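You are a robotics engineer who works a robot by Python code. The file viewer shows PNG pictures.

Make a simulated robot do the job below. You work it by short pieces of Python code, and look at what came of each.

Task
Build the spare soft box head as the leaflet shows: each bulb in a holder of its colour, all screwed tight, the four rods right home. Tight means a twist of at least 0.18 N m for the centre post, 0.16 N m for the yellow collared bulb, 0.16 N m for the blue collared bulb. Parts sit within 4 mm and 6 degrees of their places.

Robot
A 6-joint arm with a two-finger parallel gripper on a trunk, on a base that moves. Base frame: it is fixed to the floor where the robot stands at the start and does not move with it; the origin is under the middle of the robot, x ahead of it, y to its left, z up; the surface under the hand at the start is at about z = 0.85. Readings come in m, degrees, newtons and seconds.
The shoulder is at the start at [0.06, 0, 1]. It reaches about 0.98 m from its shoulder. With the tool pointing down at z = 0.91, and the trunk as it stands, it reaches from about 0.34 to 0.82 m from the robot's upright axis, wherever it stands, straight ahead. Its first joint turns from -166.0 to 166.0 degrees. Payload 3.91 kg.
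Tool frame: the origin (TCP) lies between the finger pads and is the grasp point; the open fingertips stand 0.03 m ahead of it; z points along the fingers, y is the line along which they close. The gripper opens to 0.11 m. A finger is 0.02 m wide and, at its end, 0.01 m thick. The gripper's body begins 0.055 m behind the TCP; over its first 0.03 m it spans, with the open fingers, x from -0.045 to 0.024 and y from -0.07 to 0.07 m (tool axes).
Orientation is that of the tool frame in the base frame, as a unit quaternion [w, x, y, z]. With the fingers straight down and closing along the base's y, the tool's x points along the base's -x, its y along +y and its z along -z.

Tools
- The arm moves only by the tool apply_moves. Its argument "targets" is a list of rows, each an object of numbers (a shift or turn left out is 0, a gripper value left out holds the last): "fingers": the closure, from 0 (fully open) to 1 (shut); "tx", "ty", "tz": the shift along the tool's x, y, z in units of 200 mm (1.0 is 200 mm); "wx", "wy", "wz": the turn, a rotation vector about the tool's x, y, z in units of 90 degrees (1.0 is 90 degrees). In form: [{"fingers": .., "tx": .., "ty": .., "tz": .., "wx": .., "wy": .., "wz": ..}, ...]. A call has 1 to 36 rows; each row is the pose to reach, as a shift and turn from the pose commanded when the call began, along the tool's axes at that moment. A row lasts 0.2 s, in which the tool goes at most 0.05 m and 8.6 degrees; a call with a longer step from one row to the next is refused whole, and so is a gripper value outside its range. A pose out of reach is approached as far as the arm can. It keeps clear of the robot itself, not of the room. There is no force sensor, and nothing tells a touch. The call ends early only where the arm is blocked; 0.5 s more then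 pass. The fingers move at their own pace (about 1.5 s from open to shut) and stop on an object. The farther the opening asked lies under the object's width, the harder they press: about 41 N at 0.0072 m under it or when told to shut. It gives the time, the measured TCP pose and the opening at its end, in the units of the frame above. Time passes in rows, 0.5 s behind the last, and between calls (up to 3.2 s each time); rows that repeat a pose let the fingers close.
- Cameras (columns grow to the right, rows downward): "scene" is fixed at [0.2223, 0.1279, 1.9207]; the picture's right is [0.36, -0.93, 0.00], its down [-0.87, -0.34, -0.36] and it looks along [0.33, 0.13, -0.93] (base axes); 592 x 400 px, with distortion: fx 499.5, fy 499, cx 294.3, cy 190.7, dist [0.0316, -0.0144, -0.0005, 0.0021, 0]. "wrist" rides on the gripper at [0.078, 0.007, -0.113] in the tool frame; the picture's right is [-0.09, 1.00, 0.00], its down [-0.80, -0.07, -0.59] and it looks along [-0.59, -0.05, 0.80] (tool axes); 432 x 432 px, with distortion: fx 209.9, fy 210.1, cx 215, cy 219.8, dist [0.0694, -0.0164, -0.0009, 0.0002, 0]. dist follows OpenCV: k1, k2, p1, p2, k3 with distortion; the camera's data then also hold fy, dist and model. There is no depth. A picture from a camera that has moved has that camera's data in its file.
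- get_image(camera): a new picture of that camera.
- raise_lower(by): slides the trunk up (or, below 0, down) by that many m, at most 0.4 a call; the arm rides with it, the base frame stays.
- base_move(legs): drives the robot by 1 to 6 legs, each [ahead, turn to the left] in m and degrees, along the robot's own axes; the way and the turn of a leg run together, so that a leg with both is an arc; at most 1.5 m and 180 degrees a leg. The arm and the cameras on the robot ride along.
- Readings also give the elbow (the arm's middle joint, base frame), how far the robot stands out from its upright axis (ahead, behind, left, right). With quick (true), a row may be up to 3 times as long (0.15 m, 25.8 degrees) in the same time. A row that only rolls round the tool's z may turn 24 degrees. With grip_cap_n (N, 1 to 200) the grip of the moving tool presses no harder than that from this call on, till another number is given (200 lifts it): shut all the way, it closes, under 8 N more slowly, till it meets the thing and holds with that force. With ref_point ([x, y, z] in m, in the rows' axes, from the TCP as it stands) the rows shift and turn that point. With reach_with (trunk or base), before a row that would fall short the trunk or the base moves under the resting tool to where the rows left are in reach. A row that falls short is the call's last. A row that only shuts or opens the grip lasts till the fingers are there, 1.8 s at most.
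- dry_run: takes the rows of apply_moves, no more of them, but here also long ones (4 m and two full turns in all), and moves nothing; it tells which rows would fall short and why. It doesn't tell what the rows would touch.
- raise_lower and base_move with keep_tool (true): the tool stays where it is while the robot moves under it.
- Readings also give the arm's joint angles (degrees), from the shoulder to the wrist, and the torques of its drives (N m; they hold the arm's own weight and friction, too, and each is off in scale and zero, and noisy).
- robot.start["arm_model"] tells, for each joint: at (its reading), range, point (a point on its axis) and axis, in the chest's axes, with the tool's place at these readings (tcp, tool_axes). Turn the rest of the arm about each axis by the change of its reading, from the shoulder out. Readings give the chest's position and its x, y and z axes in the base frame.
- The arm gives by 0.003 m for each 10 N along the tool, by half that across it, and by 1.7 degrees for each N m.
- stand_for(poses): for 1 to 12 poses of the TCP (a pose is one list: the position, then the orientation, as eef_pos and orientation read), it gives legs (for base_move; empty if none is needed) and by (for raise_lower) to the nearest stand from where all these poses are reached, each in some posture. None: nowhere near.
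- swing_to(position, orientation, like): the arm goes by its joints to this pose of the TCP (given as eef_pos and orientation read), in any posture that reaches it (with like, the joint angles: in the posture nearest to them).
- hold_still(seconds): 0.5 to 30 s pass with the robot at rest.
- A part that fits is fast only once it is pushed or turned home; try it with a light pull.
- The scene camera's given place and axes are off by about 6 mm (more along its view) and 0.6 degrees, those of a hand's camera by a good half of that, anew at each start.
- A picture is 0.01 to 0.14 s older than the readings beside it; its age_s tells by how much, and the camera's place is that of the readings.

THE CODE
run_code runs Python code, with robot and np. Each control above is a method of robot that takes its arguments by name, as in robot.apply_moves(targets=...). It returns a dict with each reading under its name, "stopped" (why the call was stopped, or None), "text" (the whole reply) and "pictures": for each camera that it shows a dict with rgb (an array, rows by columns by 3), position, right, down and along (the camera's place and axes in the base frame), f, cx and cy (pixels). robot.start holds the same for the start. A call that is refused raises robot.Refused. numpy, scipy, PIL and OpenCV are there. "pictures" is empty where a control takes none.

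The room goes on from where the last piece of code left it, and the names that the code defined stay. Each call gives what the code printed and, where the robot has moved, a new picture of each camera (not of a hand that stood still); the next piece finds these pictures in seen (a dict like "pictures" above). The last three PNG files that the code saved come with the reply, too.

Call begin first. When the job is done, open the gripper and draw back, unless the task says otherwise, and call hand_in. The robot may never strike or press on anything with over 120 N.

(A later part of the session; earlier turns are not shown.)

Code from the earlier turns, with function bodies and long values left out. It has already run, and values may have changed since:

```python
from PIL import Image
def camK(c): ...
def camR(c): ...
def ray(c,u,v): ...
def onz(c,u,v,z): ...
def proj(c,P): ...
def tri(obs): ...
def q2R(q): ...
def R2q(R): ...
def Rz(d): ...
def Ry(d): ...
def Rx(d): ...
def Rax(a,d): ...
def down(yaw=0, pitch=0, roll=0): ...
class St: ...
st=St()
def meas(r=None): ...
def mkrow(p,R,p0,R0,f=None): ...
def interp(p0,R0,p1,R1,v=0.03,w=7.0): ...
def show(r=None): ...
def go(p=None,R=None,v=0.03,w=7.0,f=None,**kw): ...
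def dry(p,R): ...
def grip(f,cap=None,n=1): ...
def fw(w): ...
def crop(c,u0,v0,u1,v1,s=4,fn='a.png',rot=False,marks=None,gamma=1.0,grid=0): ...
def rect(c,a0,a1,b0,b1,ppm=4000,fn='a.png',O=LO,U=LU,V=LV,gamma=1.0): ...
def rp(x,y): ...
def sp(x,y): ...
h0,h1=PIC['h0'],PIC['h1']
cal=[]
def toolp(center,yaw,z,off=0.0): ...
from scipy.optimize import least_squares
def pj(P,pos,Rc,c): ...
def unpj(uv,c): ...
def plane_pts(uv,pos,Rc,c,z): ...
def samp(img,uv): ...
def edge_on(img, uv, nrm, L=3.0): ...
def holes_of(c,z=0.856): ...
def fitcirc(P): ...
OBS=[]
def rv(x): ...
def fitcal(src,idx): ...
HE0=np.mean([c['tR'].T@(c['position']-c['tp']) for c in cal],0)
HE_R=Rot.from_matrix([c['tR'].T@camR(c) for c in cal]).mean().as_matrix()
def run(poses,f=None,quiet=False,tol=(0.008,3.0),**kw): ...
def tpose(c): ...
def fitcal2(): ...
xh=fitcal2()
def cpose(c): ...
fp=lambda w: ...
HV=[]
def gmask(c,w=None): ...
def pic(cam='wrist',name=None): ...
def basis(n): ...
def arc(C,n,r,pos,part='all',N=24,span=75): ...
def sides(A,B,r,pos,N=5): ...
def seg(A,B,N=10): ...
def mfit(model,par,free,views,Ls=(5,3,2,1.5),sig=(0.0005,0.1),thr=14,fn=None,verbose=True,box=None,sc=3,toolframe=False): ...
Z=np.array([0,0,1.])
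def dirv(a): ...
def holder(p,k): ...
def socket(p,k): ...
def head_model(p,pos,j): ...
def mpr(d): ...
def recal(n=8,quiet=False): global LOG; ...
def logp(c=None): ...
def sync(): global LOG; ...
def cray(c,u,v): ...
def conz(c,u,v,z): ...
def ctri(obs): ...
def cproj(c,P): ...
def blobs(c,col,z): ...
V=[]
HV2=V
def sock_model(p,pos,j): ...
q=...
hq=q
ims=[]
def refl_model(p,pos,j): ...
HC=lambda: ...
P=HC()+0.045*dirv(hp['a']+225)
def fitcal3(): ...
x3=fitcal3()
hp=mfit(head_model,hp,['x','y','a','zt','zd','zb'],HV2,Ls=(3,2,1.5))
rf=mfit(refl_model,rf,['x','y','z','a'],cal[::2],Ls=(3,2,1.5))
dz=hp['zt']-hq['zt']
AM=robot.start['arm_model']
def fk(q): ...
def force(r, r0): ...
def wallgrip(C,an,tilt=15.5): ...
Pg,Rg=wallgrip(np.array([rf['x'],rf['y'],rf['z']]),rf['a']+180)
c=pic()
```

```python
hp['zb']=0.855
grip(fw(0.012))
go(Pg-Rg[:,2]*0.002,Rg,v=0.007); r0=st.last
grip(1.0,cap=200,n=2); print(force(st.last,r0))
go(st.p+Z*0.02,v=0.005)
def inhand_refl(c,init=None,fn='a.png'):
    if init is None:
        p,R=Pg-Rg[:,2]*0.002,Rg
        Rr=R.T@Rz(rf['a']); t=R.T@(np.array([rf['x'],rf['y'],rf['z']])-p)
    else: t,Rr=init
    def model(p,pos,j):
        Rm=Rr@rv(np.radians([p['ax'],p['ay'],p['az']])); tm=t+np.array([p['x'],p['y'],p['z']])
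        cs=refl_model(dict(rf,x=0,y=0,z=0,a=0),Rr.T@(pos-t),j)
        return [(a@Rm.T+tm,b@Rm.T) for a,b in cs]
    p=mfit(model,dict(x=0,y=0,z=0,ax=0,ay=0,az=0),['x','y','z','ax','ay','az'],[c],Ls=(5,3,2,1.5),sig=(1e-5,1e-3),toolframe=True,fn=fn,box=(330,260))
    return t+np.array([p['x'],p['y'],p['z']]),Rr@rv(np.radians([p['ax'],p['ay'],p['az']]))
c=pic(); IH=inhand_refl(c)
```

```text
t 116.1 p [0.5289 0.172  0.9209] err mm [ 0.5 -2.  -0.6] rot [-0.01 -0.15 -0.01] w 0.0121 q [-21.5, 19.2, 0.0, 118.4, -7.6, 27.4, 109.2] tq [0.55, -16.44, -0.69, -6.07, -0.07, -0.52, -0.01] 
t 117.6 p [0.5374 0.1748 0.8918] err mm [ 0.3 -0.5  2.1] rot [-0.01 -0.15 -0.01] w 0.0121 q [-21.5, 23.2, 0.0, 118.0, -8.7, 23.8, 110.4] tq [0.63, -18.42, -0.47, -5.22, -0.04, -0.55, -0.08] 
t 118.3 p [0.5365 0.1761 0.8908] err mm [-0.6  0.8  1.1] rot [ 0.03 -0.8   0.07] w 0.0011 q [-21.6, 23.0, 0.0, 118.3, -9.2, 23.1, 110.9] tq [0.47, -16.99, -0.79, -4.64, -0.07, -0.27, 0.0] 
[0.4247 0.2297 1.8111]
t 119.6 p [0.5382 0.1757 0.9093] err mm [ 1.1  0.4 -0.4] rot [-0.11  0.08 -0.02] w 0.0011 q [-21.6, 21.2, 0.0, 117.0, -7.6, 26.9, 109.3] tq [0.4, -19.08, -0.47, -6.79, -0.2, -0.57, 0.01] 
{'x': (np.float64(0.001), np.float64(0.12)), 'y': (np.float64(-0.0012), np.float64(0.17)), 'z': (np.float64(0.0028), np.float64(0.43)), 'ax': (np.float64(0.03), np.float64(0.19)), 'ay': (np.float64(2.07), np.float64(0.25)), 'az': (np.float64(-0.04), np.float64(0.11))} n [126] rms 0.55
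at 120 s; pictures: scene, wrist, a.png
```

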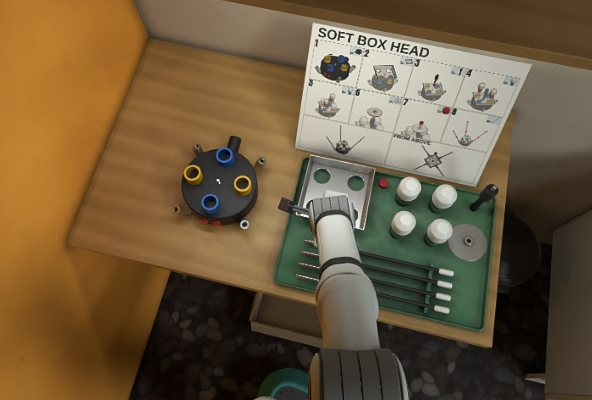

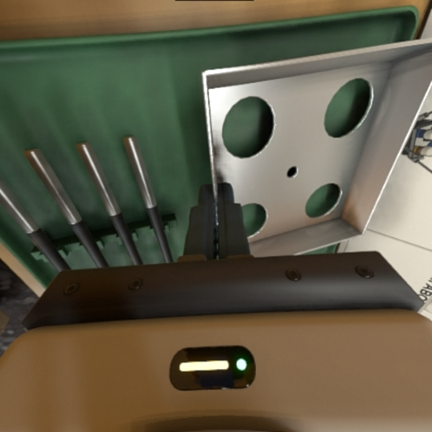

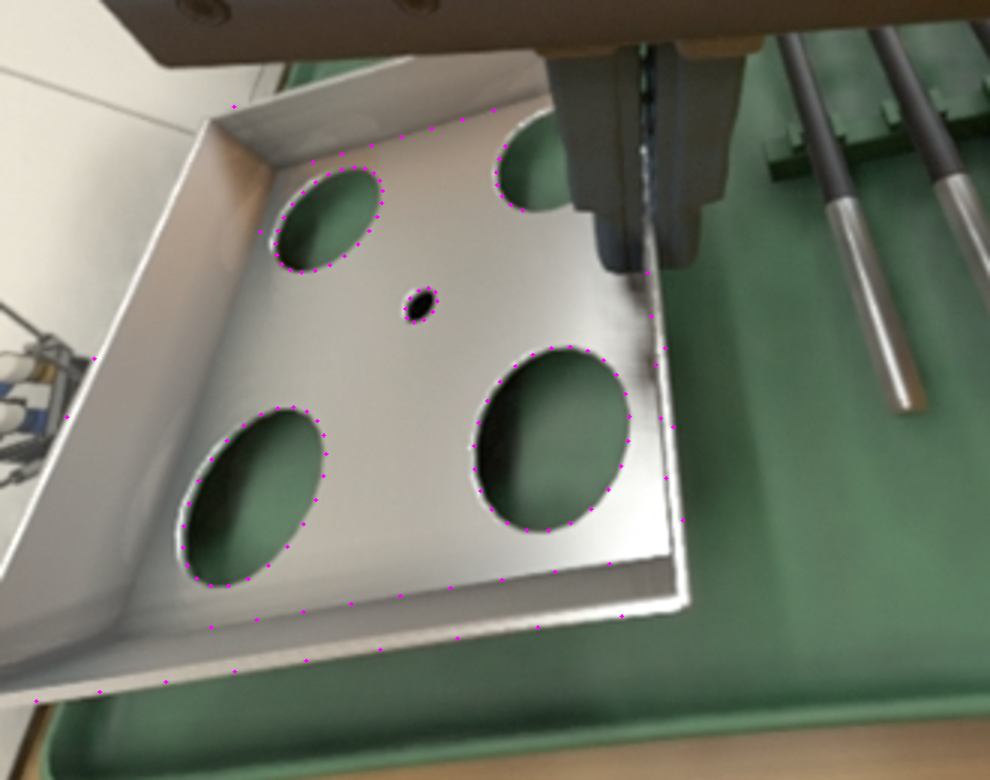

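```python
go(st.p+Z*0.075-dirv(8)*0.02,v=0.02)
go(st.p+dirv(98)*0.10-dirv(8)*0.04,v=0.02)
c=pic(); logp(c)
crop(c,180,20,432,280,4,'b.png',grid=20)
IH=inhand_refl(c)
```

```text
t 120.8 p [0.5174 0.1722 0.9869] err mm [ 0.1 -0.3  2.2] rot [-0.02  0.01 -0.01] w 0.0011 q [-22.2, 11.9, 0.0, 116.0, -6.0, 37.1, 107.8] tq [1.04, -15.8, -0.8, -7.44, -0.06, -0.66, -0.02] 
t 122.4 p [0.4633 0.2673 0.9864] err mm [-0.4  1.3  1.7] rot [-0.18 -0.   -0.03] w 0.0011 q [-36.6, 12.0, 0.0, 116.2, -11.7, 38.6, 126.3] tq [0.73, -16.43, -0.79, -7.12, -0.11, -0.68, -0.05] 
{'x': (np.float64(0.001), np.float64(0.11)), 'y': (np.float64(-0.0008), np.float64(0.14)), 'z': (np.float64(0.0027), np.float64(0.36)), 'ax': (np.float64(0.06), np.float64(0.17)), 'ay': (np.float64(2.01), np.float64(0.2)), 'az': (np.float64(-0.04), np.float64(0.09))} n [135] rms 0.42
at 122 s; pictures: scene, wrist, b.png, a.png
```

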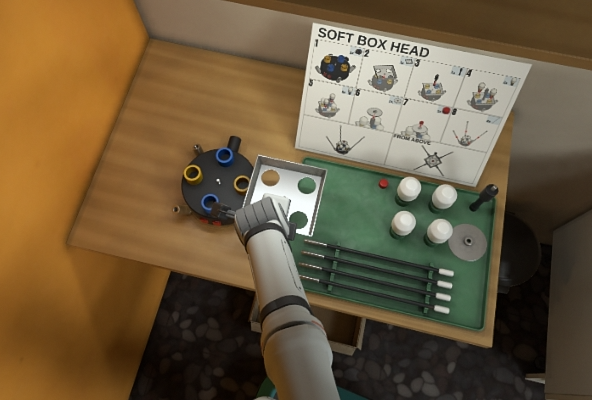

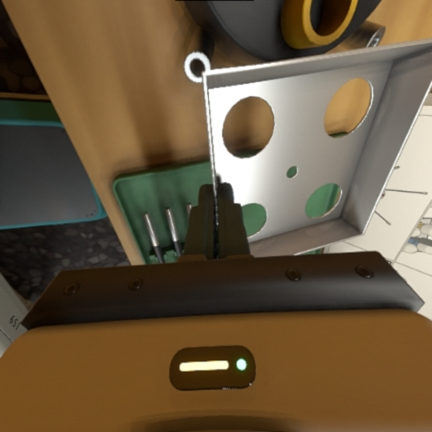

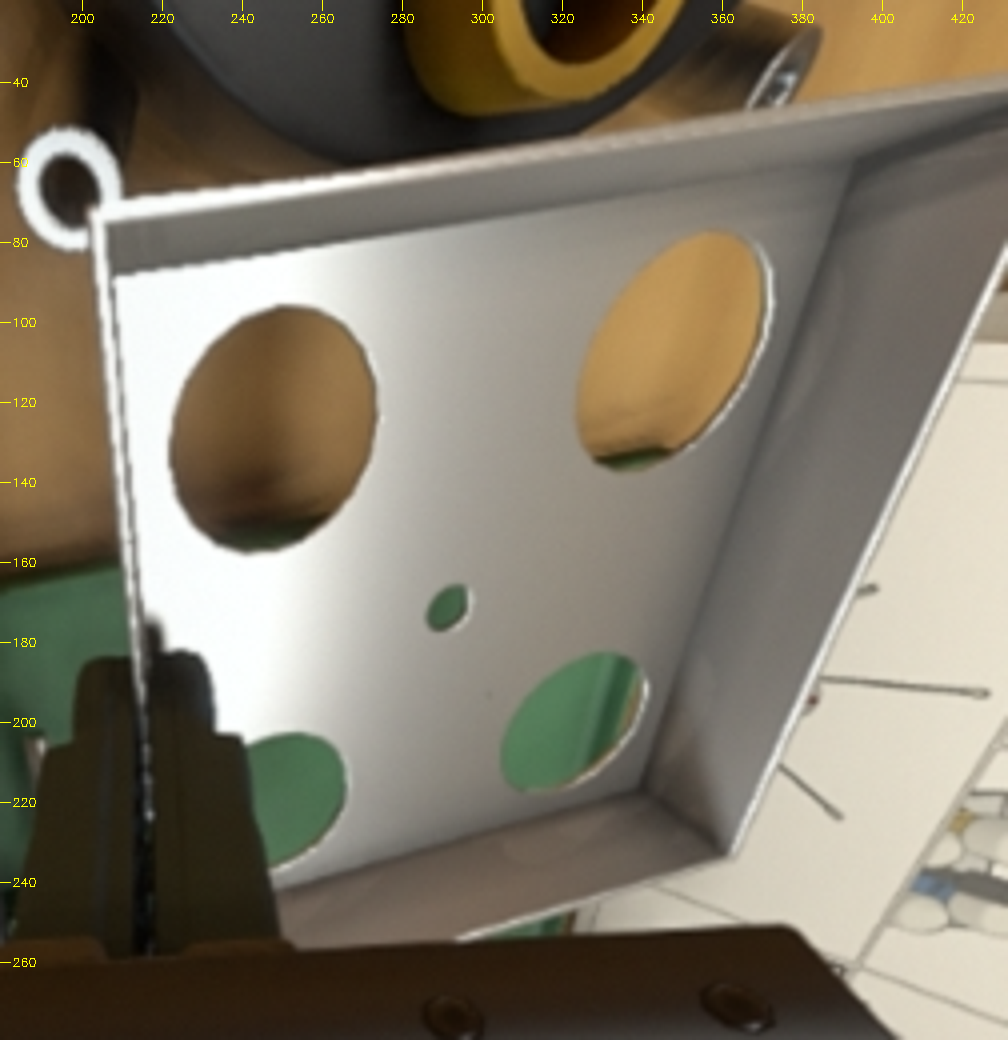

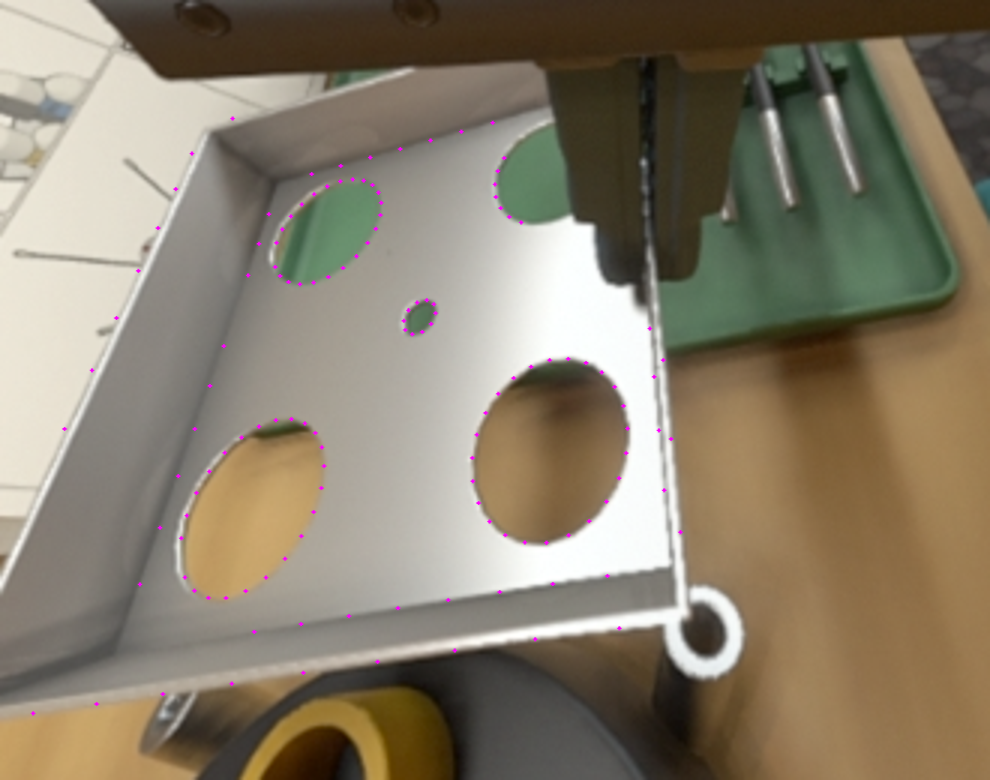

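```python
def refl_pose(z,dxy=(0,0),da=0):
    Rw=Rz(hp['a']+45+da); C=np.array([hp['x']+dxy[0],hp['y']+dxy[1],z])
    R=Rw@IH[1].T; return C-R@IH[0],R
p,R=refl_pose(0.975); dry(p,R)
go([st.p[0],st.p[1],p[2]],v=0.02)
go(p,R,v=0.02); logp()
go(*refl_pose(0.946),v=0.008); c=pic(); logp(c); recal(5)
IH2=inhand_refl(c,IH,fn='b.png')
pos,Rc=cpose(c)
mk=np.vstack([arc(holder(hp,k),Z,r,pos)[0] for k in range(4) for r in (hp['ro'],hp['ri'])])
crop(c,160,30,432,270,4,'a.png',rot=True,marks=cproj(c,mk))
```

```text
every row is in reach
t 123.2 p [0.4634 0.2668 1.0117] err mm [-0.3  0.8  1.7] rot [-0.02  0.01 -0.01] w 0.0011 q [-36.4, 10.1, 0.0, 114.2, -10.7, 42.4, 124.9] tq [0.44, -15.0, -0.79, -7.54, -0.23, -0.68, -0.01] 
t 125.2 p [0.4869 0.3688 1.0098] err mm [-0.   1.6 -0.2] rot [-0.12 -0.15  0.03] w 0.0011 q [-39.2, 19.3, 0.0, 101.9, 6.1, 42.1, 71.2] tq [0.1, -19.71, -0.52, -7.52, 0.03, -0.76, -0.11] 
t 126.3 p [0.4869 0.3667 0.9814] err mm [-0.  -0.5  0.4] rot [-0.25 -0.2  -0.1 ] w 0.0011 q [-39.2, 20.9, 0.0, 104.4, 6.6, 37.9, 70.6] tq [1.12, -19.46, -0.62, -7.48, 0.12, -0.62, -0.09] 
recal 5 [-0.1  0.1  0.1] [-0.08 -0.09 -0.07]
{'x': (np.float64(-0.0), np.float64(0.12)), 'y': (np.float64(-0.0001), np.float64(0.16)), 'z': (np.float64(0.0006), np.float64(0.42)), 'ax': (np.float64(0.16), np.float64(0.19)), 'ay': (np.float64(-0.48), np.float64(0.24)), 'az': (np.float64(0.08), np.float64(0.11))} n [129] rms 0.54
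at 126 s; pictures: scene, wrist, b.png, a.png
```

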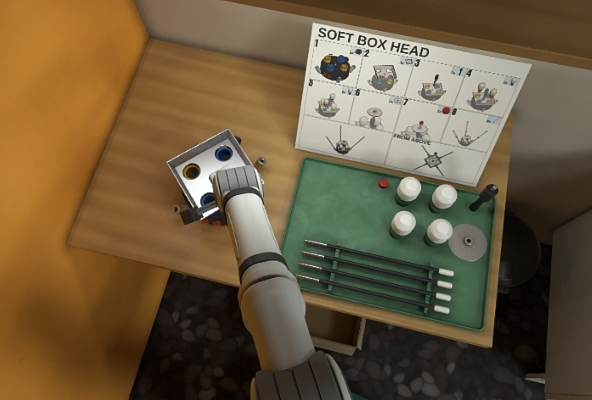

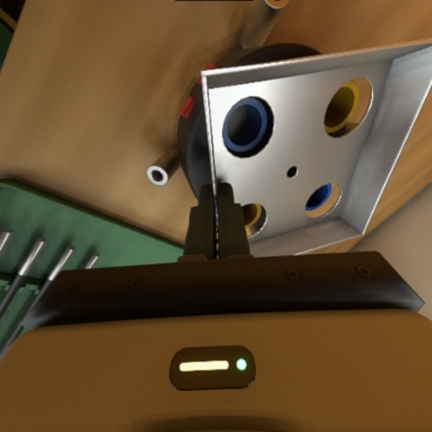

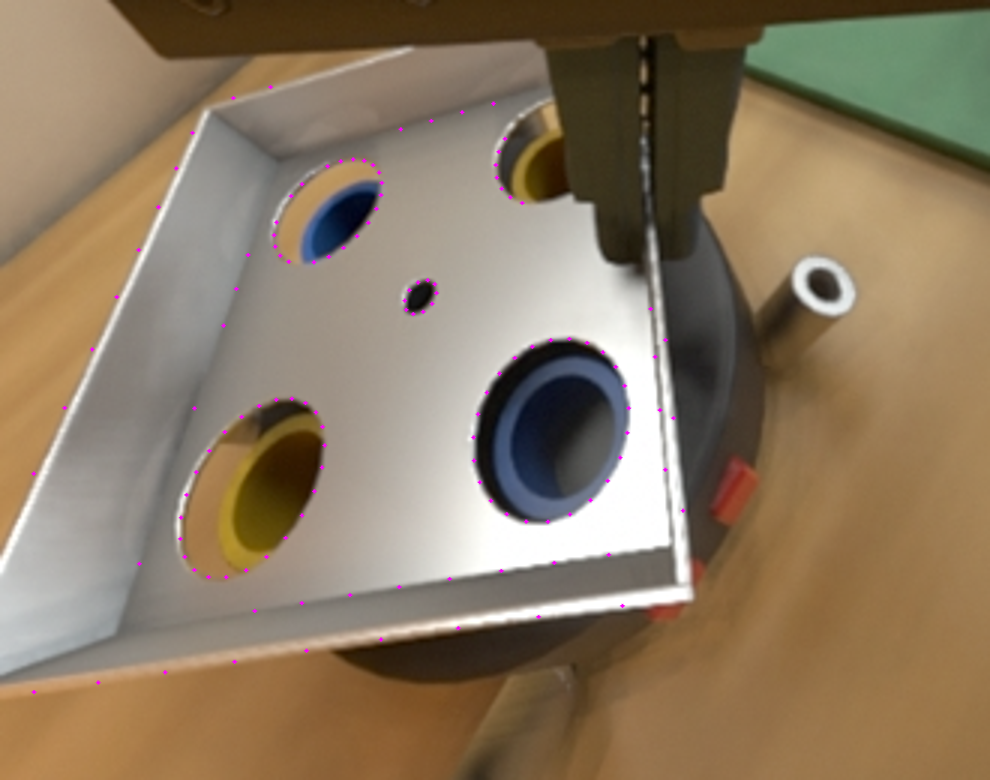

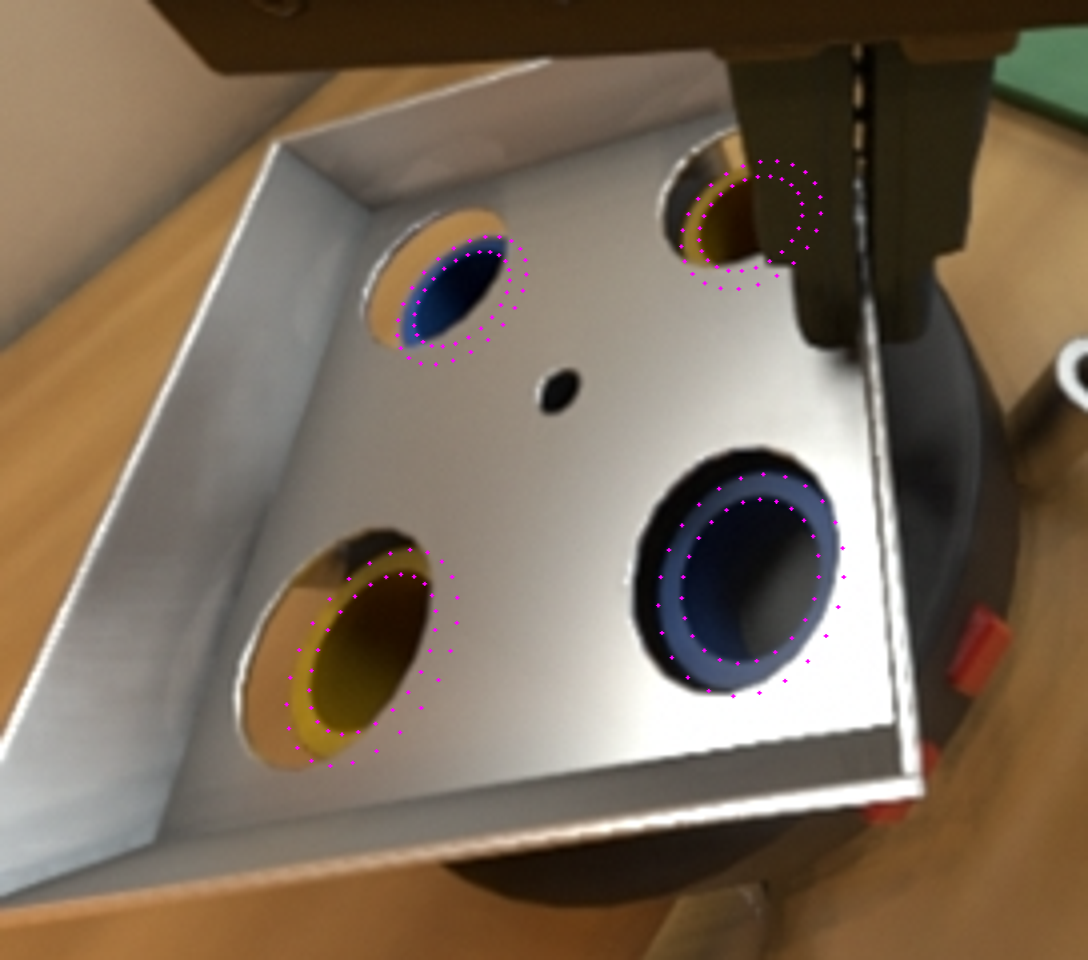

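```python
def creep(p1,R1=None,step=0.002,fmax=6,r0=None,pre=True,verbose=True,v=None,tol=(0.015,4)):
    R1=st.R if R1 is None else R1; p0=st.p.copy(); d=np.array(p1)-p0; u=d/np.linalg.norm(d)
    for i,(p,R) in enumerate(interp(st.p,st.R,p1,R1,step,5)):
        r=go(p,R,v=v or step/2+1e-6,quiet=True,tol=tol)
        if r0 is None: r0=r
        F=force(r,r0); e=(meas()[0]-st.p)*1000
        if verbose: print('cmd',st.p,'err',np.round(e,1),'F',np.round(F,1),'Fax',round(-F@u,1),'w',r['grip_width'],'t7',r['joint torques'][6])
        if -F@u>fmax: creep.r0=r0; return False
    creep.r0=r0; return True
ok=creep(refl_pose(0.930)[0],step=0.0027,fmax=5); c=pic(); crop(c,160,30,432,270,4,'a.png',rot=True); print(ok)
```

```text
cmd [0.4869 0.3673 0.9785] err [-0.7 -0.7 -0.3] F [-0. -0. -0.] Fax 0.0 w 0.0011 t7 -0.04
cmd [0.4869 0.3673 0.9758] err [-0.5  0.5 -0.6] F [-0.2  0.2 -0.5] Fax -0.5 w 0.0011 t7 -0.05
cmd [0.4869 0.3672 0.9731] err [-0.5  0.1  1.1] F [-0.4  0.1 -0.7] Fax -0.7 w 0.0011 t7 -0.09
cmd [0.4869 0.3672 0.9704] err [ 0.9  0.6 -0.7] F [ 0.5  0.7 -1. ] Fax -1.0 w 0.0011 t7 -0.01
cmd [0.4869 0.3672 0.9677] err [-0.8  0.6 -0.7] F [ 0.3 -0.3 -0.7] Fax -0.7 w 0.0011 t7 -0.06
cmd [0.4869 0.3672 0.965 ] err [-0.4  0.4 -1. ] F [-0.1 -0.2 -0.6] Fax -0.6 w 0.0011 t7 -0.08
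True
at 131 s; pictures: scene, wrist, a.png
```

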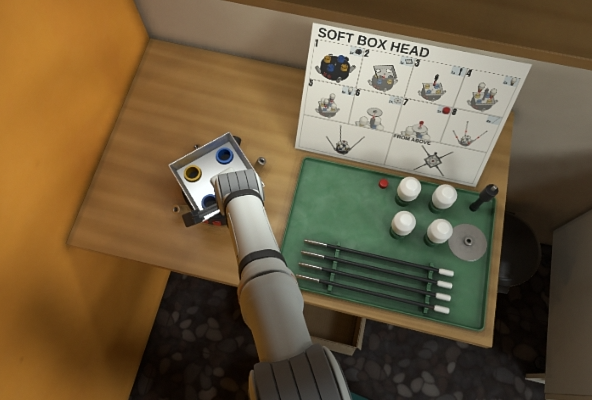

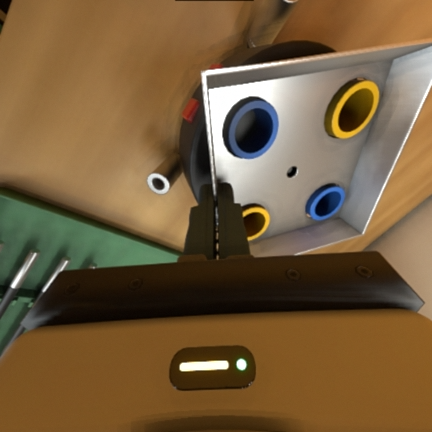

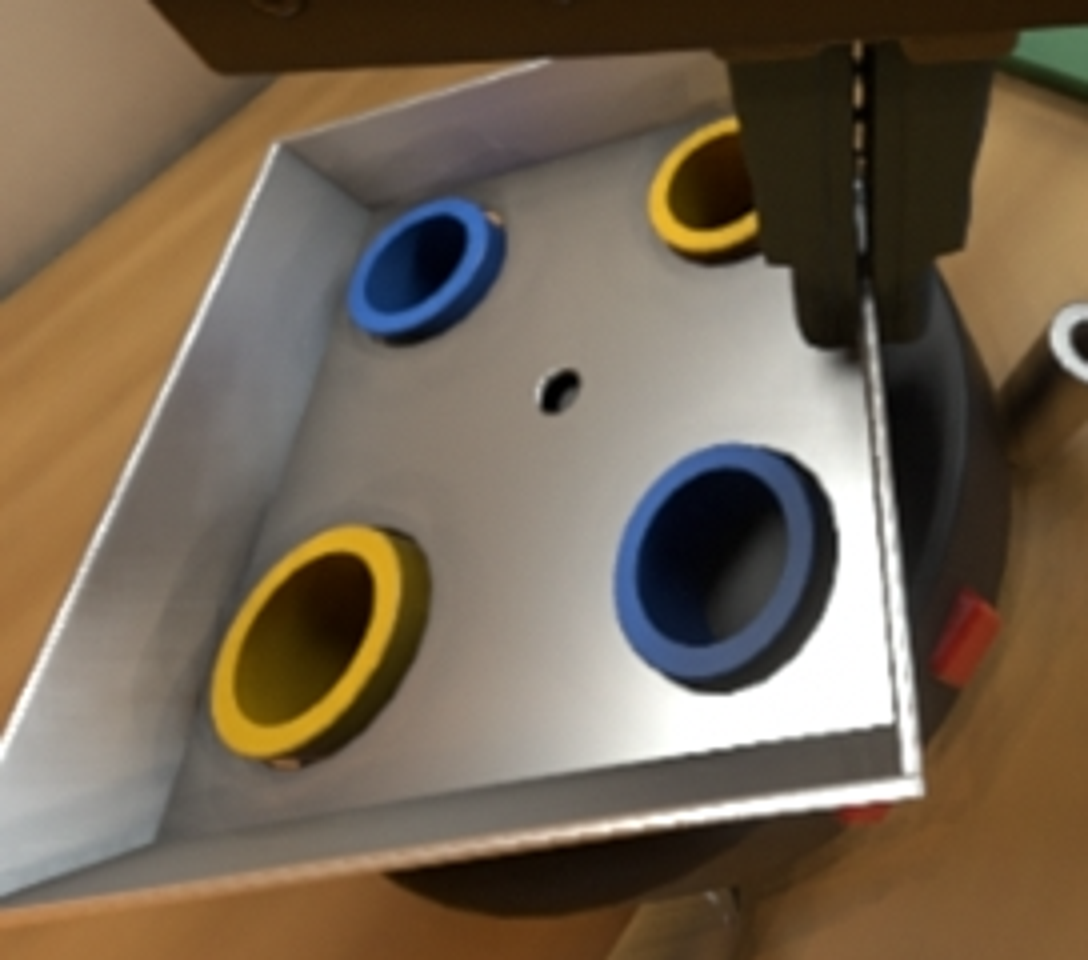

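```python
r0=creep.r0
ok=creep(refl_pose(0.915)[0],step=0.003,fmax=4,r0=r0)
if ok: ok=creep(refl_pose(0.908)[0],step=0.001,fmax=4,r0=r0)
print(ok, st.p+st.R@IH[0])
c=pic(); crop(c,160,30,432,270,4,'a.png',rot=True)
```

```text
cmd [0.4869 0.3672 0.962 ] err [-0.1 -0.6  0.5] F [ 0.   0.2 -0.4] Fax -0.4 w 0.0011 t7 -0.08
cmd [0.4869 0.3672 0.959 ] err [ 0.5 -0.1  0.6] F [ 0.2  0.3 -0.8] Fax -0.8 w 0.0011 t7 -0.04
cmd [0.4869 0.3672 0.956 ] err [ 0.5 -0.3 -1.2] F [-0.   0.3 -0.5] Fax -0.5 w 0.0011 t7 -0.07
cmd [0.4869 0.3672 0.953 ] err [ 1.4 -0.  -0.3] F [-0.3  0.4 -1.1] Fax -1.1 w 0.0011 t7 -0.06
cmd [0.4869 0.3672 0.95  ] err [0.1 0.1 0.1] F [ 0.5  0.5 -0.9] Fax -0.9 w 0.0011 t7 -0.04
cmd [0.4869 0.3672 0.949 ] err [0.1 0.1 1.1] F [ 0.4  0.6 -1.5] Fax -1.5 w 0.0011 t7 -0.06
cmd [0.4869 0.3672 0.948 ] err [-1.  -0.7  0.2] F [ 0.1  0.9 -1.1] Fax -1.1 w 0.0011 t7 -0.04
cmd [0.4869 0.3672 0.947 ] err [ 0.1 -0.3 -1.3] F [-0.   0.2  0.7] Fax 0.7 w 0.0011 t7 -0.04
cmd [0.4869 0.3672 0.946 ] err [ 0.2 -0.4 -0.5] F [-0.4  0.2  3.2] Fax 3.2 w 0.0011 t7 -0.07
cmd [0.4869 0.3672 0.945 ] err [ 0.2 -0.5  0.4] F [ 0.5 -0.   2.7] Fax 2.7 w 0.0011 t7 -0.1
cmd [0.4869 0.3672 0.944 ] err [ 0.2 -0.5  1.4] F [ 0.3 -0.1  4.8] Fax 4.8 w 0.0011 t7 -0.08
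False [0.5315 0.4299 0.909 ]
at 138 s; pictures: scene, wrist, a.png
```

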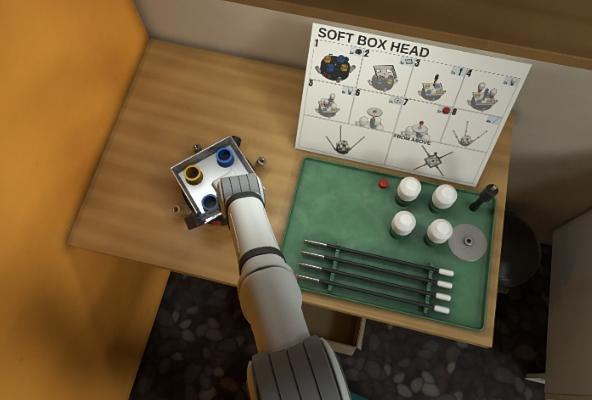

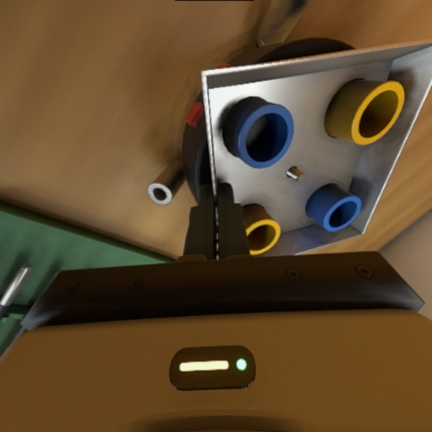

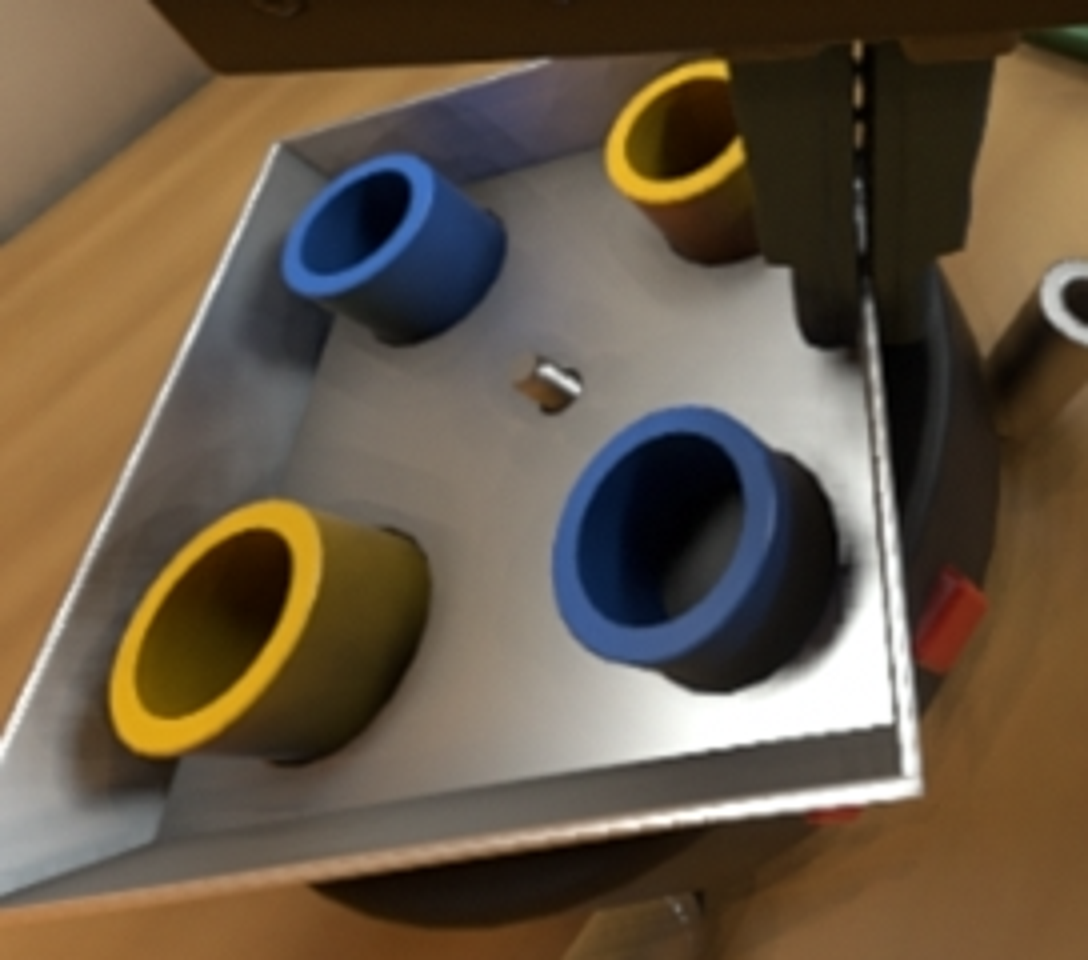

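```python
go(st.p+Z*0.002,v=0.002)
grip(fw(0.012))
go(st.p-st.R[:,2]*0.05,v=0.012); logp()
go([0.53,0.42,1.06],down(-20),f=0.0); c=pic('wrist','afterrefl'); logp(c)
go([0.62,0.10,1.10],down(-20))
TV=[]
for p,yaw,pit in [([0.66,-0.02,1.08],-60,5),([0.69,-0.04,1.08],-5,5),([0.66,-0.09,1.08],40,5)]:
    go(p,down(yaw,pit)); c=pic(); logp(c); TV.append(c)
recal(5)
for i,c in enumerate(TV): crop(c,0,0,432,280,3,'abc'[i]+'.png',rot=True)
```

```text
t 138.4 p [0.4871 0.3667 0.9454] err mm [ 0.2 -0.5 -0.6] rot [0.14 0.13 0.13] w 0.0011 q [-39.1, 23.7, 0.0, 106.3, 8.0, 33.2, 69.2] tq [0.17, -19.68, -0.41, -6.37, -0.15, -0.39, 0.01] 
t 139.2 p [0.4862 0.3669 0.9449] err mm [-0.7 -0.3 -1.1] rot [0.11 0.02 0.12] w 0.0124 q [-39.2, 23.8, 0.0, 106.3, 7.8, 33.2, 69.3] tq [0.44, -20.08, -0.68, -6.48, 0.0, -0.58, 0.0] 
t 140.6 p [0.4771 0.3551 0.9937] err mm [-0.8 -0.1 -0. ] rot [0.11 0.02 0.12] w 0.0124 q [-38.8, 18.3, 0.0, 106.1, 7.0, 38.8, 70.1] tq [0.52, -18.01, -0.71, -6.73, 0.01, -0.45, 0.01] 
t 141.8 p [0.5301 0.4193 1.0616] err mm [ 0.1 -0.7  1.6] rot [-0.19  0.27  0.08] w 0.0942 q [-41.8, 35.2, 0.0, 66.7, 0.1, 78.4, 61.7] tq [0.18, -24.31, -0.84, -6.82, -0.08, -0.17, 0.0] 
t 144.7 p [0.621  0.099  1.1012] err mm [ 1.  -1.   1.2] rot [ 0.06  0.34 -0.04] w 0.1103 q [-9.9, 24.6, 0.0, 77.8, 0.1, 77.9, 29.9] tq [1.17, -20.38, -0.68, -7.15, -0.15, -0.25, -0.08] 
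t 146.4 p [ 0.6605 -0.0183  1.0781] err mm [ 0.5  1.7 -1.9] rot [ 0.34  0.17 -0.06] w 0.1103 q [0.5, 28.3, 0.0, 75.3, -4.1, 74.0, 60.5] tq [0.34, -21.63, -0.85, -7.62, -0.24, -0.1, -0.08] 
t 148.6 p [ 0.692  -0.0411  1.0787] err mm [ 2.  -1.1 -1.3] rot [-0.14  0.07  0.29] w 0.1103 q [3.6, 32.1, 0.0, 69.2, -0.2, 73.7, 1.1] tq [1.01, -23.09, -0.67, -7.69, -0.01, -0.2, -0.04] 
t 150.4 p [ 0.6613 -0.0898  1.0768] err mm [ 1.3  0.2 -3.2] rot [0.11 0.04 0.18] w 0.1103 q [9.8, 29.0, 0.0, 74.3, 4.1, 73.4, -51.0] tq [-0.03, -22.02, -0.51, -7.62, -0.09, -0.19, -0.03] 
recal 5 [ 1.   0.  -1.1] [0.04 0.08 0.12]
at 150 s; pictures: scene, wrist, a.png, b.png, c.png
```

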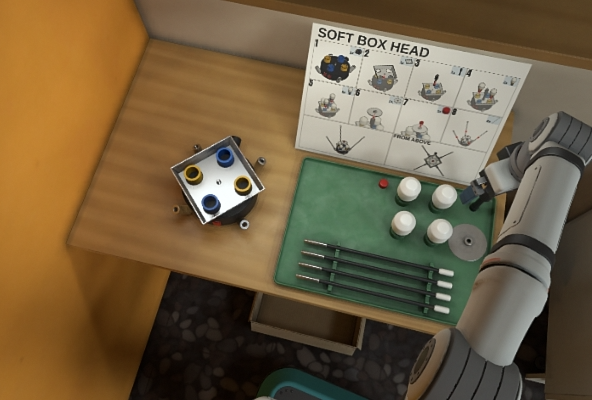

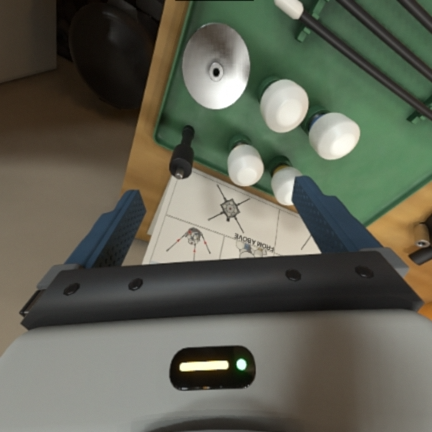

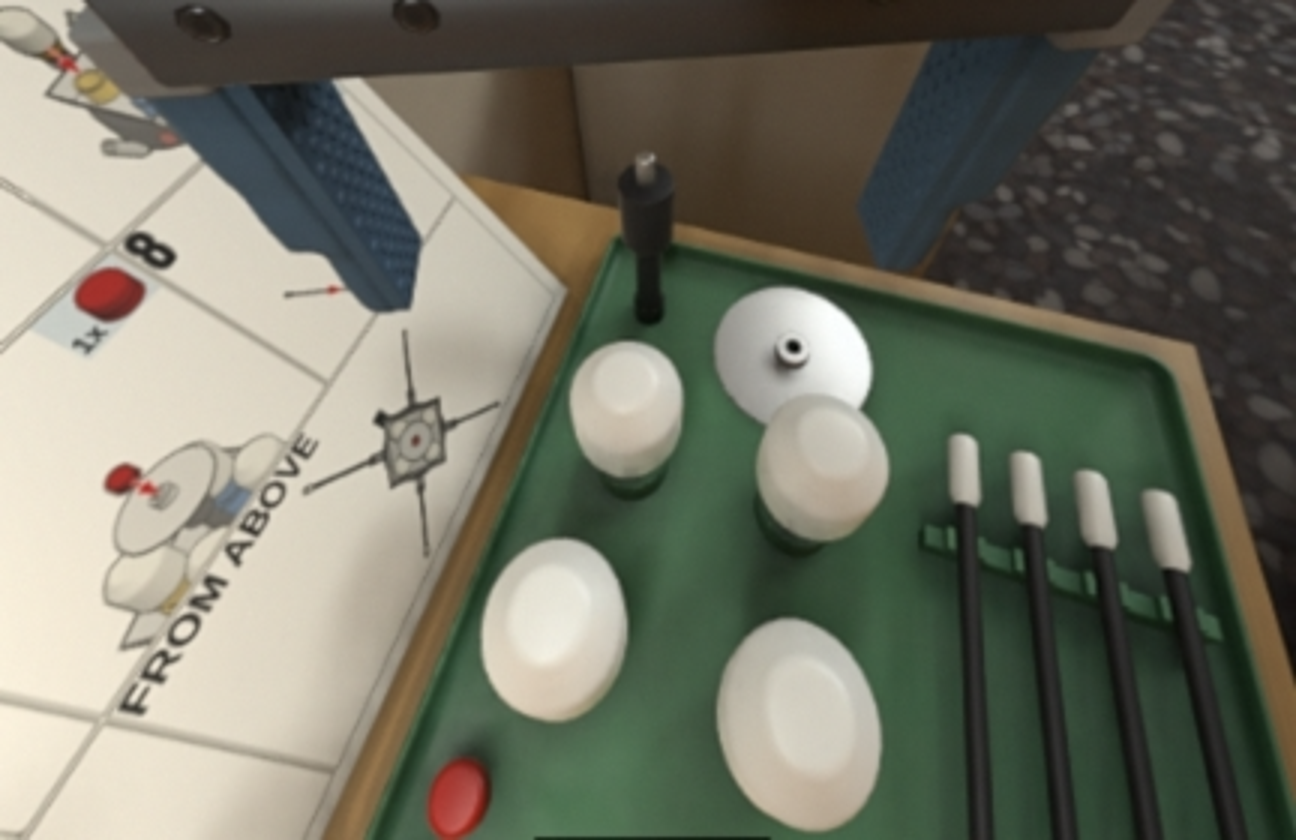

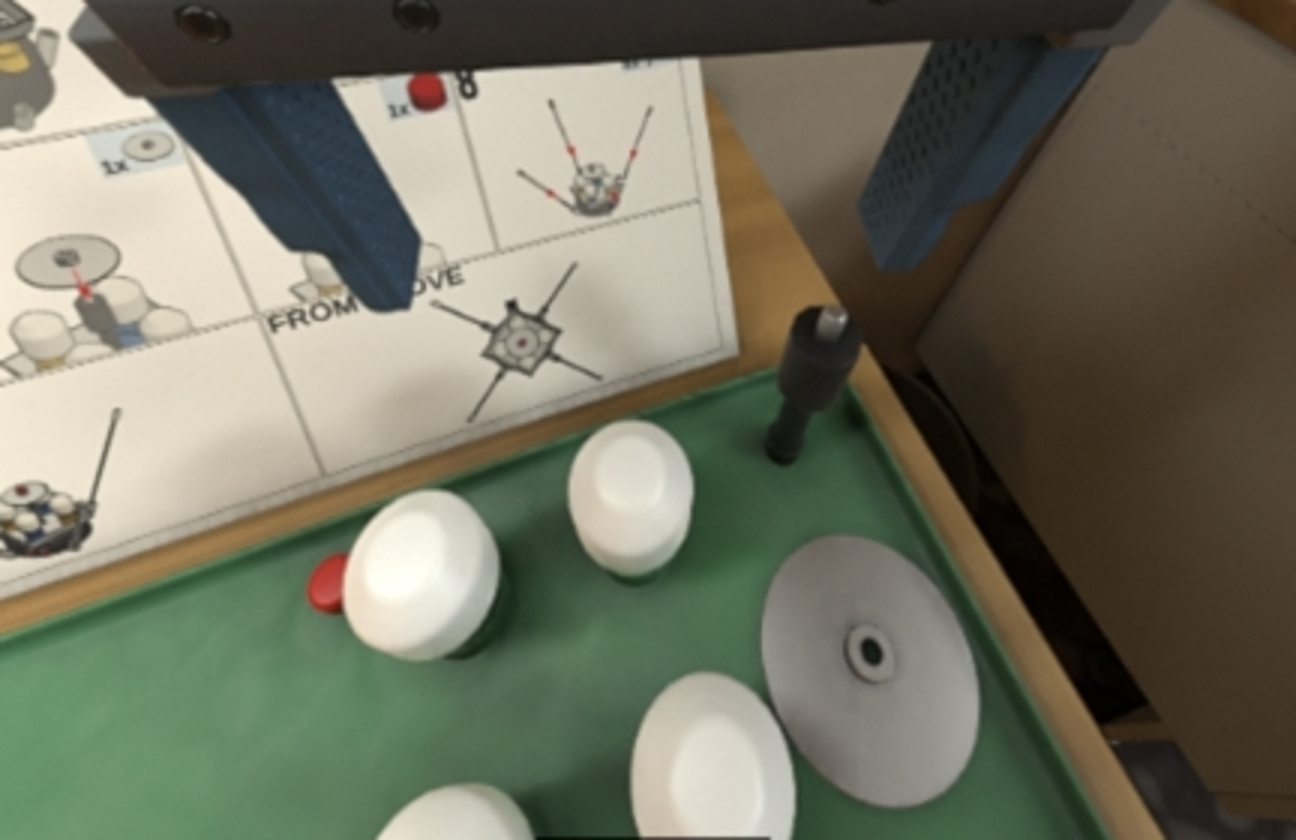

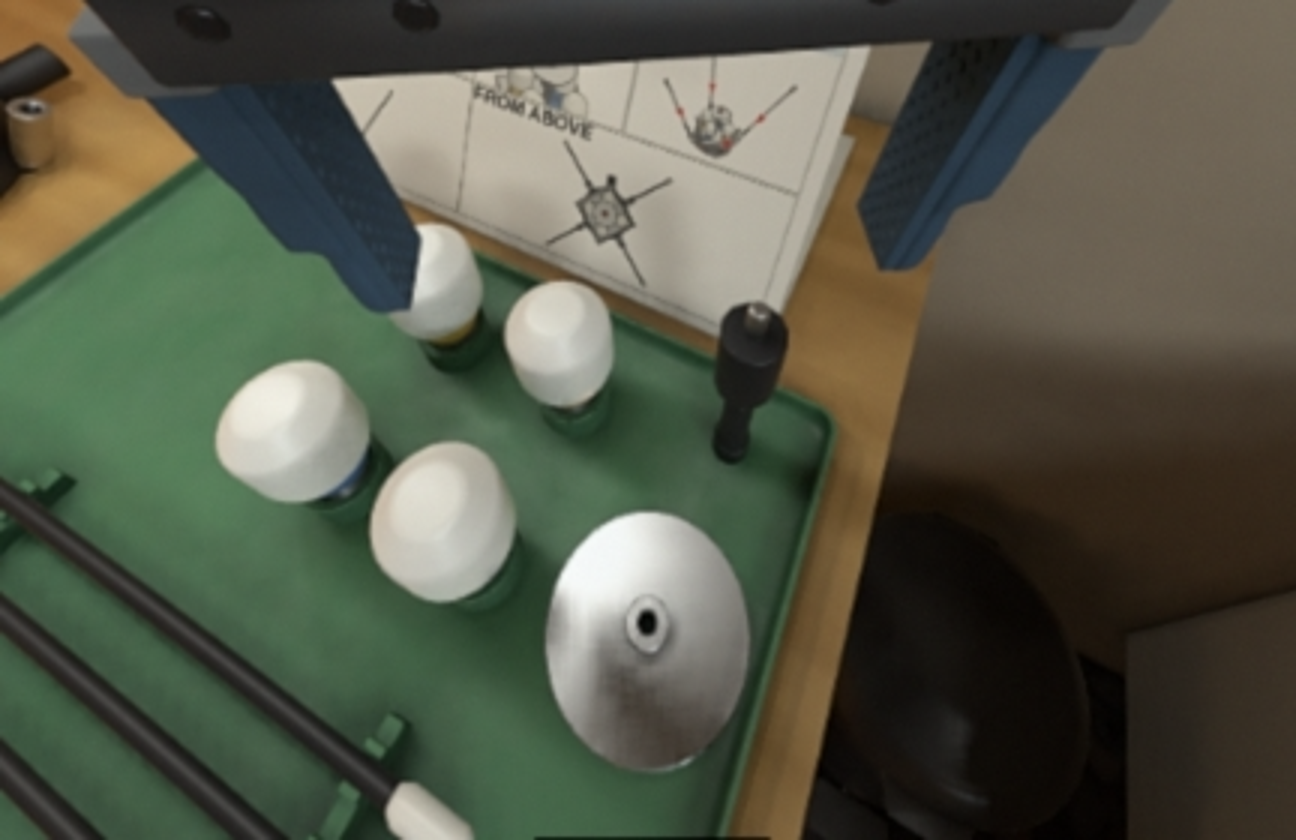

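```python
def rp(x,y): return (431.5-x/3, 279.5-y/3)
FT=dict(pin=[(645,157),(833,314),(758,311)],foot=[(649,314),(782,452),(729,452)],hub=[(792,346),(871,652),(647,622)],
 bY2=[(624,378),(630,468),(552,312)],bY1=[(548,614),(404,560),None],bB2=[(838,440),(712,780),(432,530)],bB1=[(808,722),None,(268,410)],cap=[(457,798),(330,585),None])
PT={}
for k,v in FT.items():
    PT[k],e=ctri([(c,*rp(*a)) for c,a in zip(TV,v) if a]); print(k,PT[k],e)
def post_model(p,pos,j):
    C=np.array([p['x'],p['y'],0]); n=Z
    return [arc(C+Z*p['z3'],n,p['rg'],pos,'far',24,70),sides(C+Z*(p['z2']+.003),C+Z*(p['z3']-.003),p['rg'],pos,8),
      sides(C+Z*(p['z0']+.002),C+Z*(p['z0']+.012),p['rf'],pos,4),arc(C+Z*p['z0'],n,p['rf'],pos,'near',16,70),
      sides(C+Z*(p['z0']+.025),C+Z*(p['z0']+.045),p['rs'],pos,4),arc(C+Z*p['z4'],n,p['rp'],pos,'all',10),arc(C+Z*p['z3'],n,p['rp'],pos,'near',8,60),
      (lambda a:(np.r_[a[0][:3],a[0][-3:]],np.r_[a[1][:3],a[1][-3:]]))(arc(C+Z*p['z2'],n,p['rg'],pos,'near',24,80))]
pp=dict(x=PT['pin'][0],y=PT['pin'][1],z0=0.853,z2=0.925,z3=PT['pin'][2]-0.012,z4=PT['pin'][2],rg=0.0125,rf=0.008,rs=0.006,rp=0.004)
pp=mfit(post_model,pp,['x','y','z3','z2','rg'],TV,Ls=(4,3),thr=8)
pp=mfit(post_model,pp,list(pp),TV,Ls=(3,2,1.5),thr=8,fn='a.png',box=(80,90),sc=7)
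```

```text
pin [ 0.7035 -0.1067  0.9829] [0.4, 0.4, 0.8]
foot [ 0.7034 -0.1081  0.8469] [0.7, 0.5, 1.0]
hub [ 0.622  -0.1153  0.8631] [0.3, 0.5, 0.5]
bY2 [ 0.6766 -0.0301  0.945 ] [0.4, 1.4, 1.5]
bY1 [0.6653 0.045  0.9407] [0.3, 0.3]
bB2 [ 0.5963 -0.0448  0.9339] [1.9, 4.3, 3.3]
bB1 [0.5862 0.0343 0.9379] [0.2, 0.2]
cap [0.6812 0.0974 0.8642] [0.2, 0.2]
{'x': (np.float64(0.7031), np.float64(0.47)), 'y': (np.float64(-0.107), np.float64(0.45)), 'z3': (np.float64(0.9684), np.float64(0.61)), 'z2': (np.float64(0.9291), np.float64(1.43)), 'rg': (np.float64(0.0121), np.float64(0.14))} n [72, 70, 72] rms 0.56
{'x': (np.float64(0.7035), np.float64(0.65)), 'y': (np.float64(-0.1072), np.float64(0.53)), 'z0': (np.float64(0.8518), np.float64(2.04)), 'z2': (np.float64(0.9279), np.float64(1.91)), 'z3': (np.float64(0.9675), np.float64(1.21)), 'z4': (np.float64(0.9825), np.float64(1.15)), 'rg': (np.float64(0.0122), np.float64(0.15)), 'rf': (np.float64(0.0084), np.float64(0.23)), 'rs': (np.float64(0.0064), np.float64(0.23)), 'rp': (np.float64(0.0038), np.float64(0.2))} n [71, 68, 69] rms 0.42
at 150 s; pictures: a.png
```

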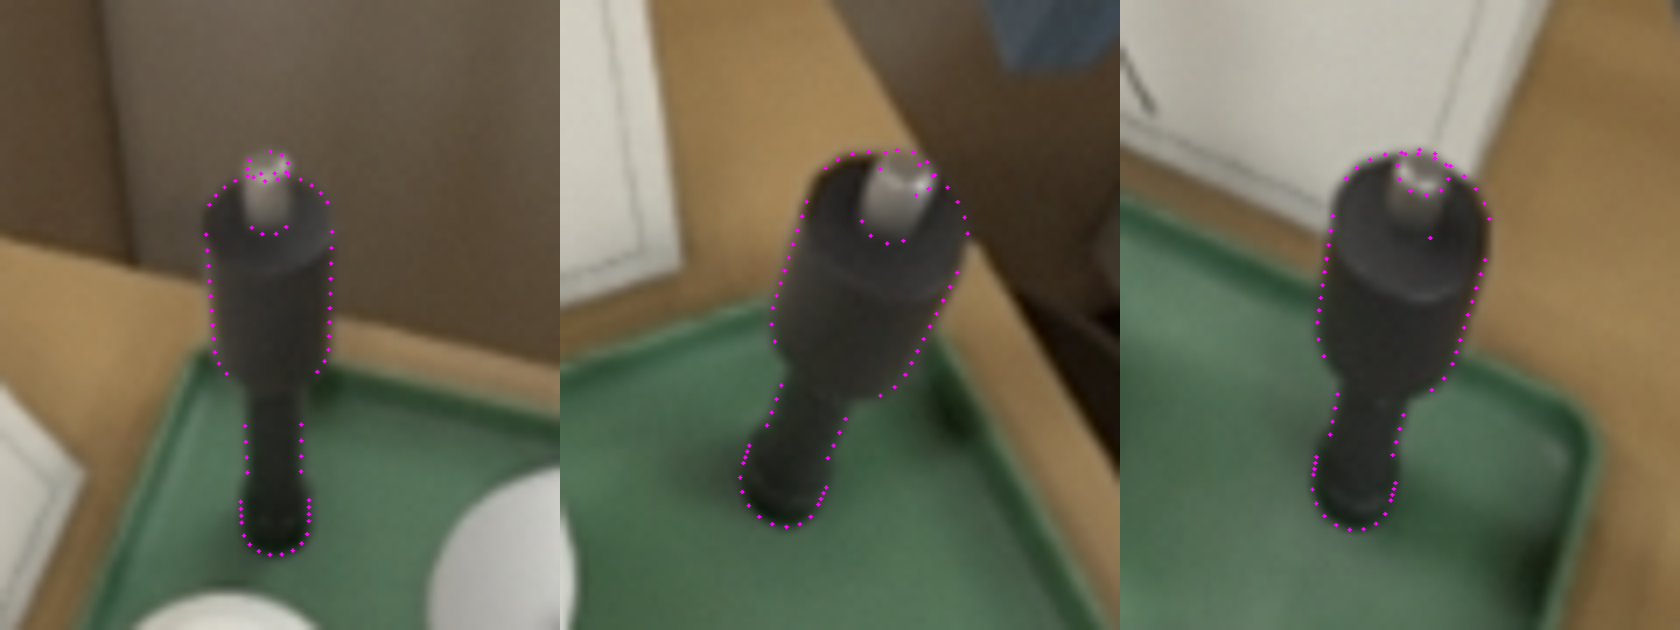

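```python
P=np.array([pp['x'],pp['y'],0])
go(P+Z*1.035,down(40),f=fw(0.05)); c=pic(); logp(c); PV=[c]
go(P+Z*1.035,down(-45)); c=pic(); logp(c); PV.append(c)
go(P+Z*1.035,down(0)); c=pic(); logp(c); PV.append(c)
recal(6)
pp['z0']=0.853
pp=mfit(post_model,pp,['x','y','z2','z3','z4','rg','rf'],PV+TV,Ls=(3,2,1.5),thr=8)
P=np.array([pp['x'],pp['y'],0])
go(P+Z*0.99,v=0.015); go(P+Z*0.962,v=0.008); c=pic(); logp(c)
q=mfit(post_model,pp,['x','y'],[c],Ls=(3,2,1.5),thr=8,fn='a.png',box=(130,150),sc=6)
print(tpose(c)[0])
```

```text
t 151.8 p [ 0.7041 -0.1083  1.0353] err mm [ 0.6 -1.1  0.3] rot [-0.11 -0.04  0.24] w 0.0493 q [9.4, 39.5, 0.0, 63.2, -0.1, 77.3, -49.5] tq [0.83, -26.42, -0.51, -7.26, -0.09, -0.26, -0.01] 
t 154.7 p [ 0.7031 -0.1077  1.0358] err mm [-0.4 -0.5  0.8] rot [ 0.02 -0.26 -0.18] w 0.0493 q [9.4, 39.3, 0.0, 63.4, 0.0, 77.2, 35.7] tq [1.12, -25.01, -0.35, -7.57, -0.09, -0.13, -0.09] 
t 156.6 p [ 0.7048 -0.1074  1.0336] err mm [ 1.3 -0.2 -1.4] rot [ 0.11 -0.    0.  ] w 0.0493 q [9.5, 39.5, 0.0, 63.4, 0.1, 77.2, -9.5] tq [0.67, -25.56, -0.77, -7.9, -0.06, -0.09, -0.04] 
recal 6 [ 0.5 -0.3 -0.3] [ 0.03 -0.06  0.01]
{'x': (np.float64(0.7029), np.float64(0.34)), 'y': (np.float64(-0.1071), np.float64(0.29)), 'z2': (np.float64(0.9293), np.float64(1.19)), 'z3': (np.float64(0.968), np.float64(0.55)), 'z4': (np.float64(0.9837), np.float64(0.55)), 'rg': (np.float64(0.0123), np.float64(0.09)), 'rf': (np.float64(0.0085), np.float64(0.15))} n [72, 67, 67, 70, 69, 72] rms 0.45
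t 157.6 p [ 0.7021 -0.1066  0.9897] err mm [-0.8  0.5 -0.3] rot [ 0.08  0.06 -0.13] w 0.0493 q [9.5, 40.5, 0.0, 68.4, 0.1, 71.1, -9.3] tq [0.66, -25.11, -0.5, -7.36, -0.07, -0.18, -0.03] 
t 158.8 p [ 0.7037 -0.1072  0.9628] err mm [ 0.8 -0.1  0.8] rot [ 0.08  0.06 -0.13] w 0.0493 q [9.5, 41.9, 0.0, 70.3, 0.1, 67.8, -9.3] tq [0.39, -27.08, -0.45, -7.27, -0.09, -0.16, -0.1] 
{'x': (np.float64(0.7028), np.float64(0.67)), 'y': (np.float64(-0.106), np.float64(0.57))} n [70] rms 0.48
[ 0.704  -0.1068  0.9626]
at 159 s; pictures: scene, wrist, a.png
```

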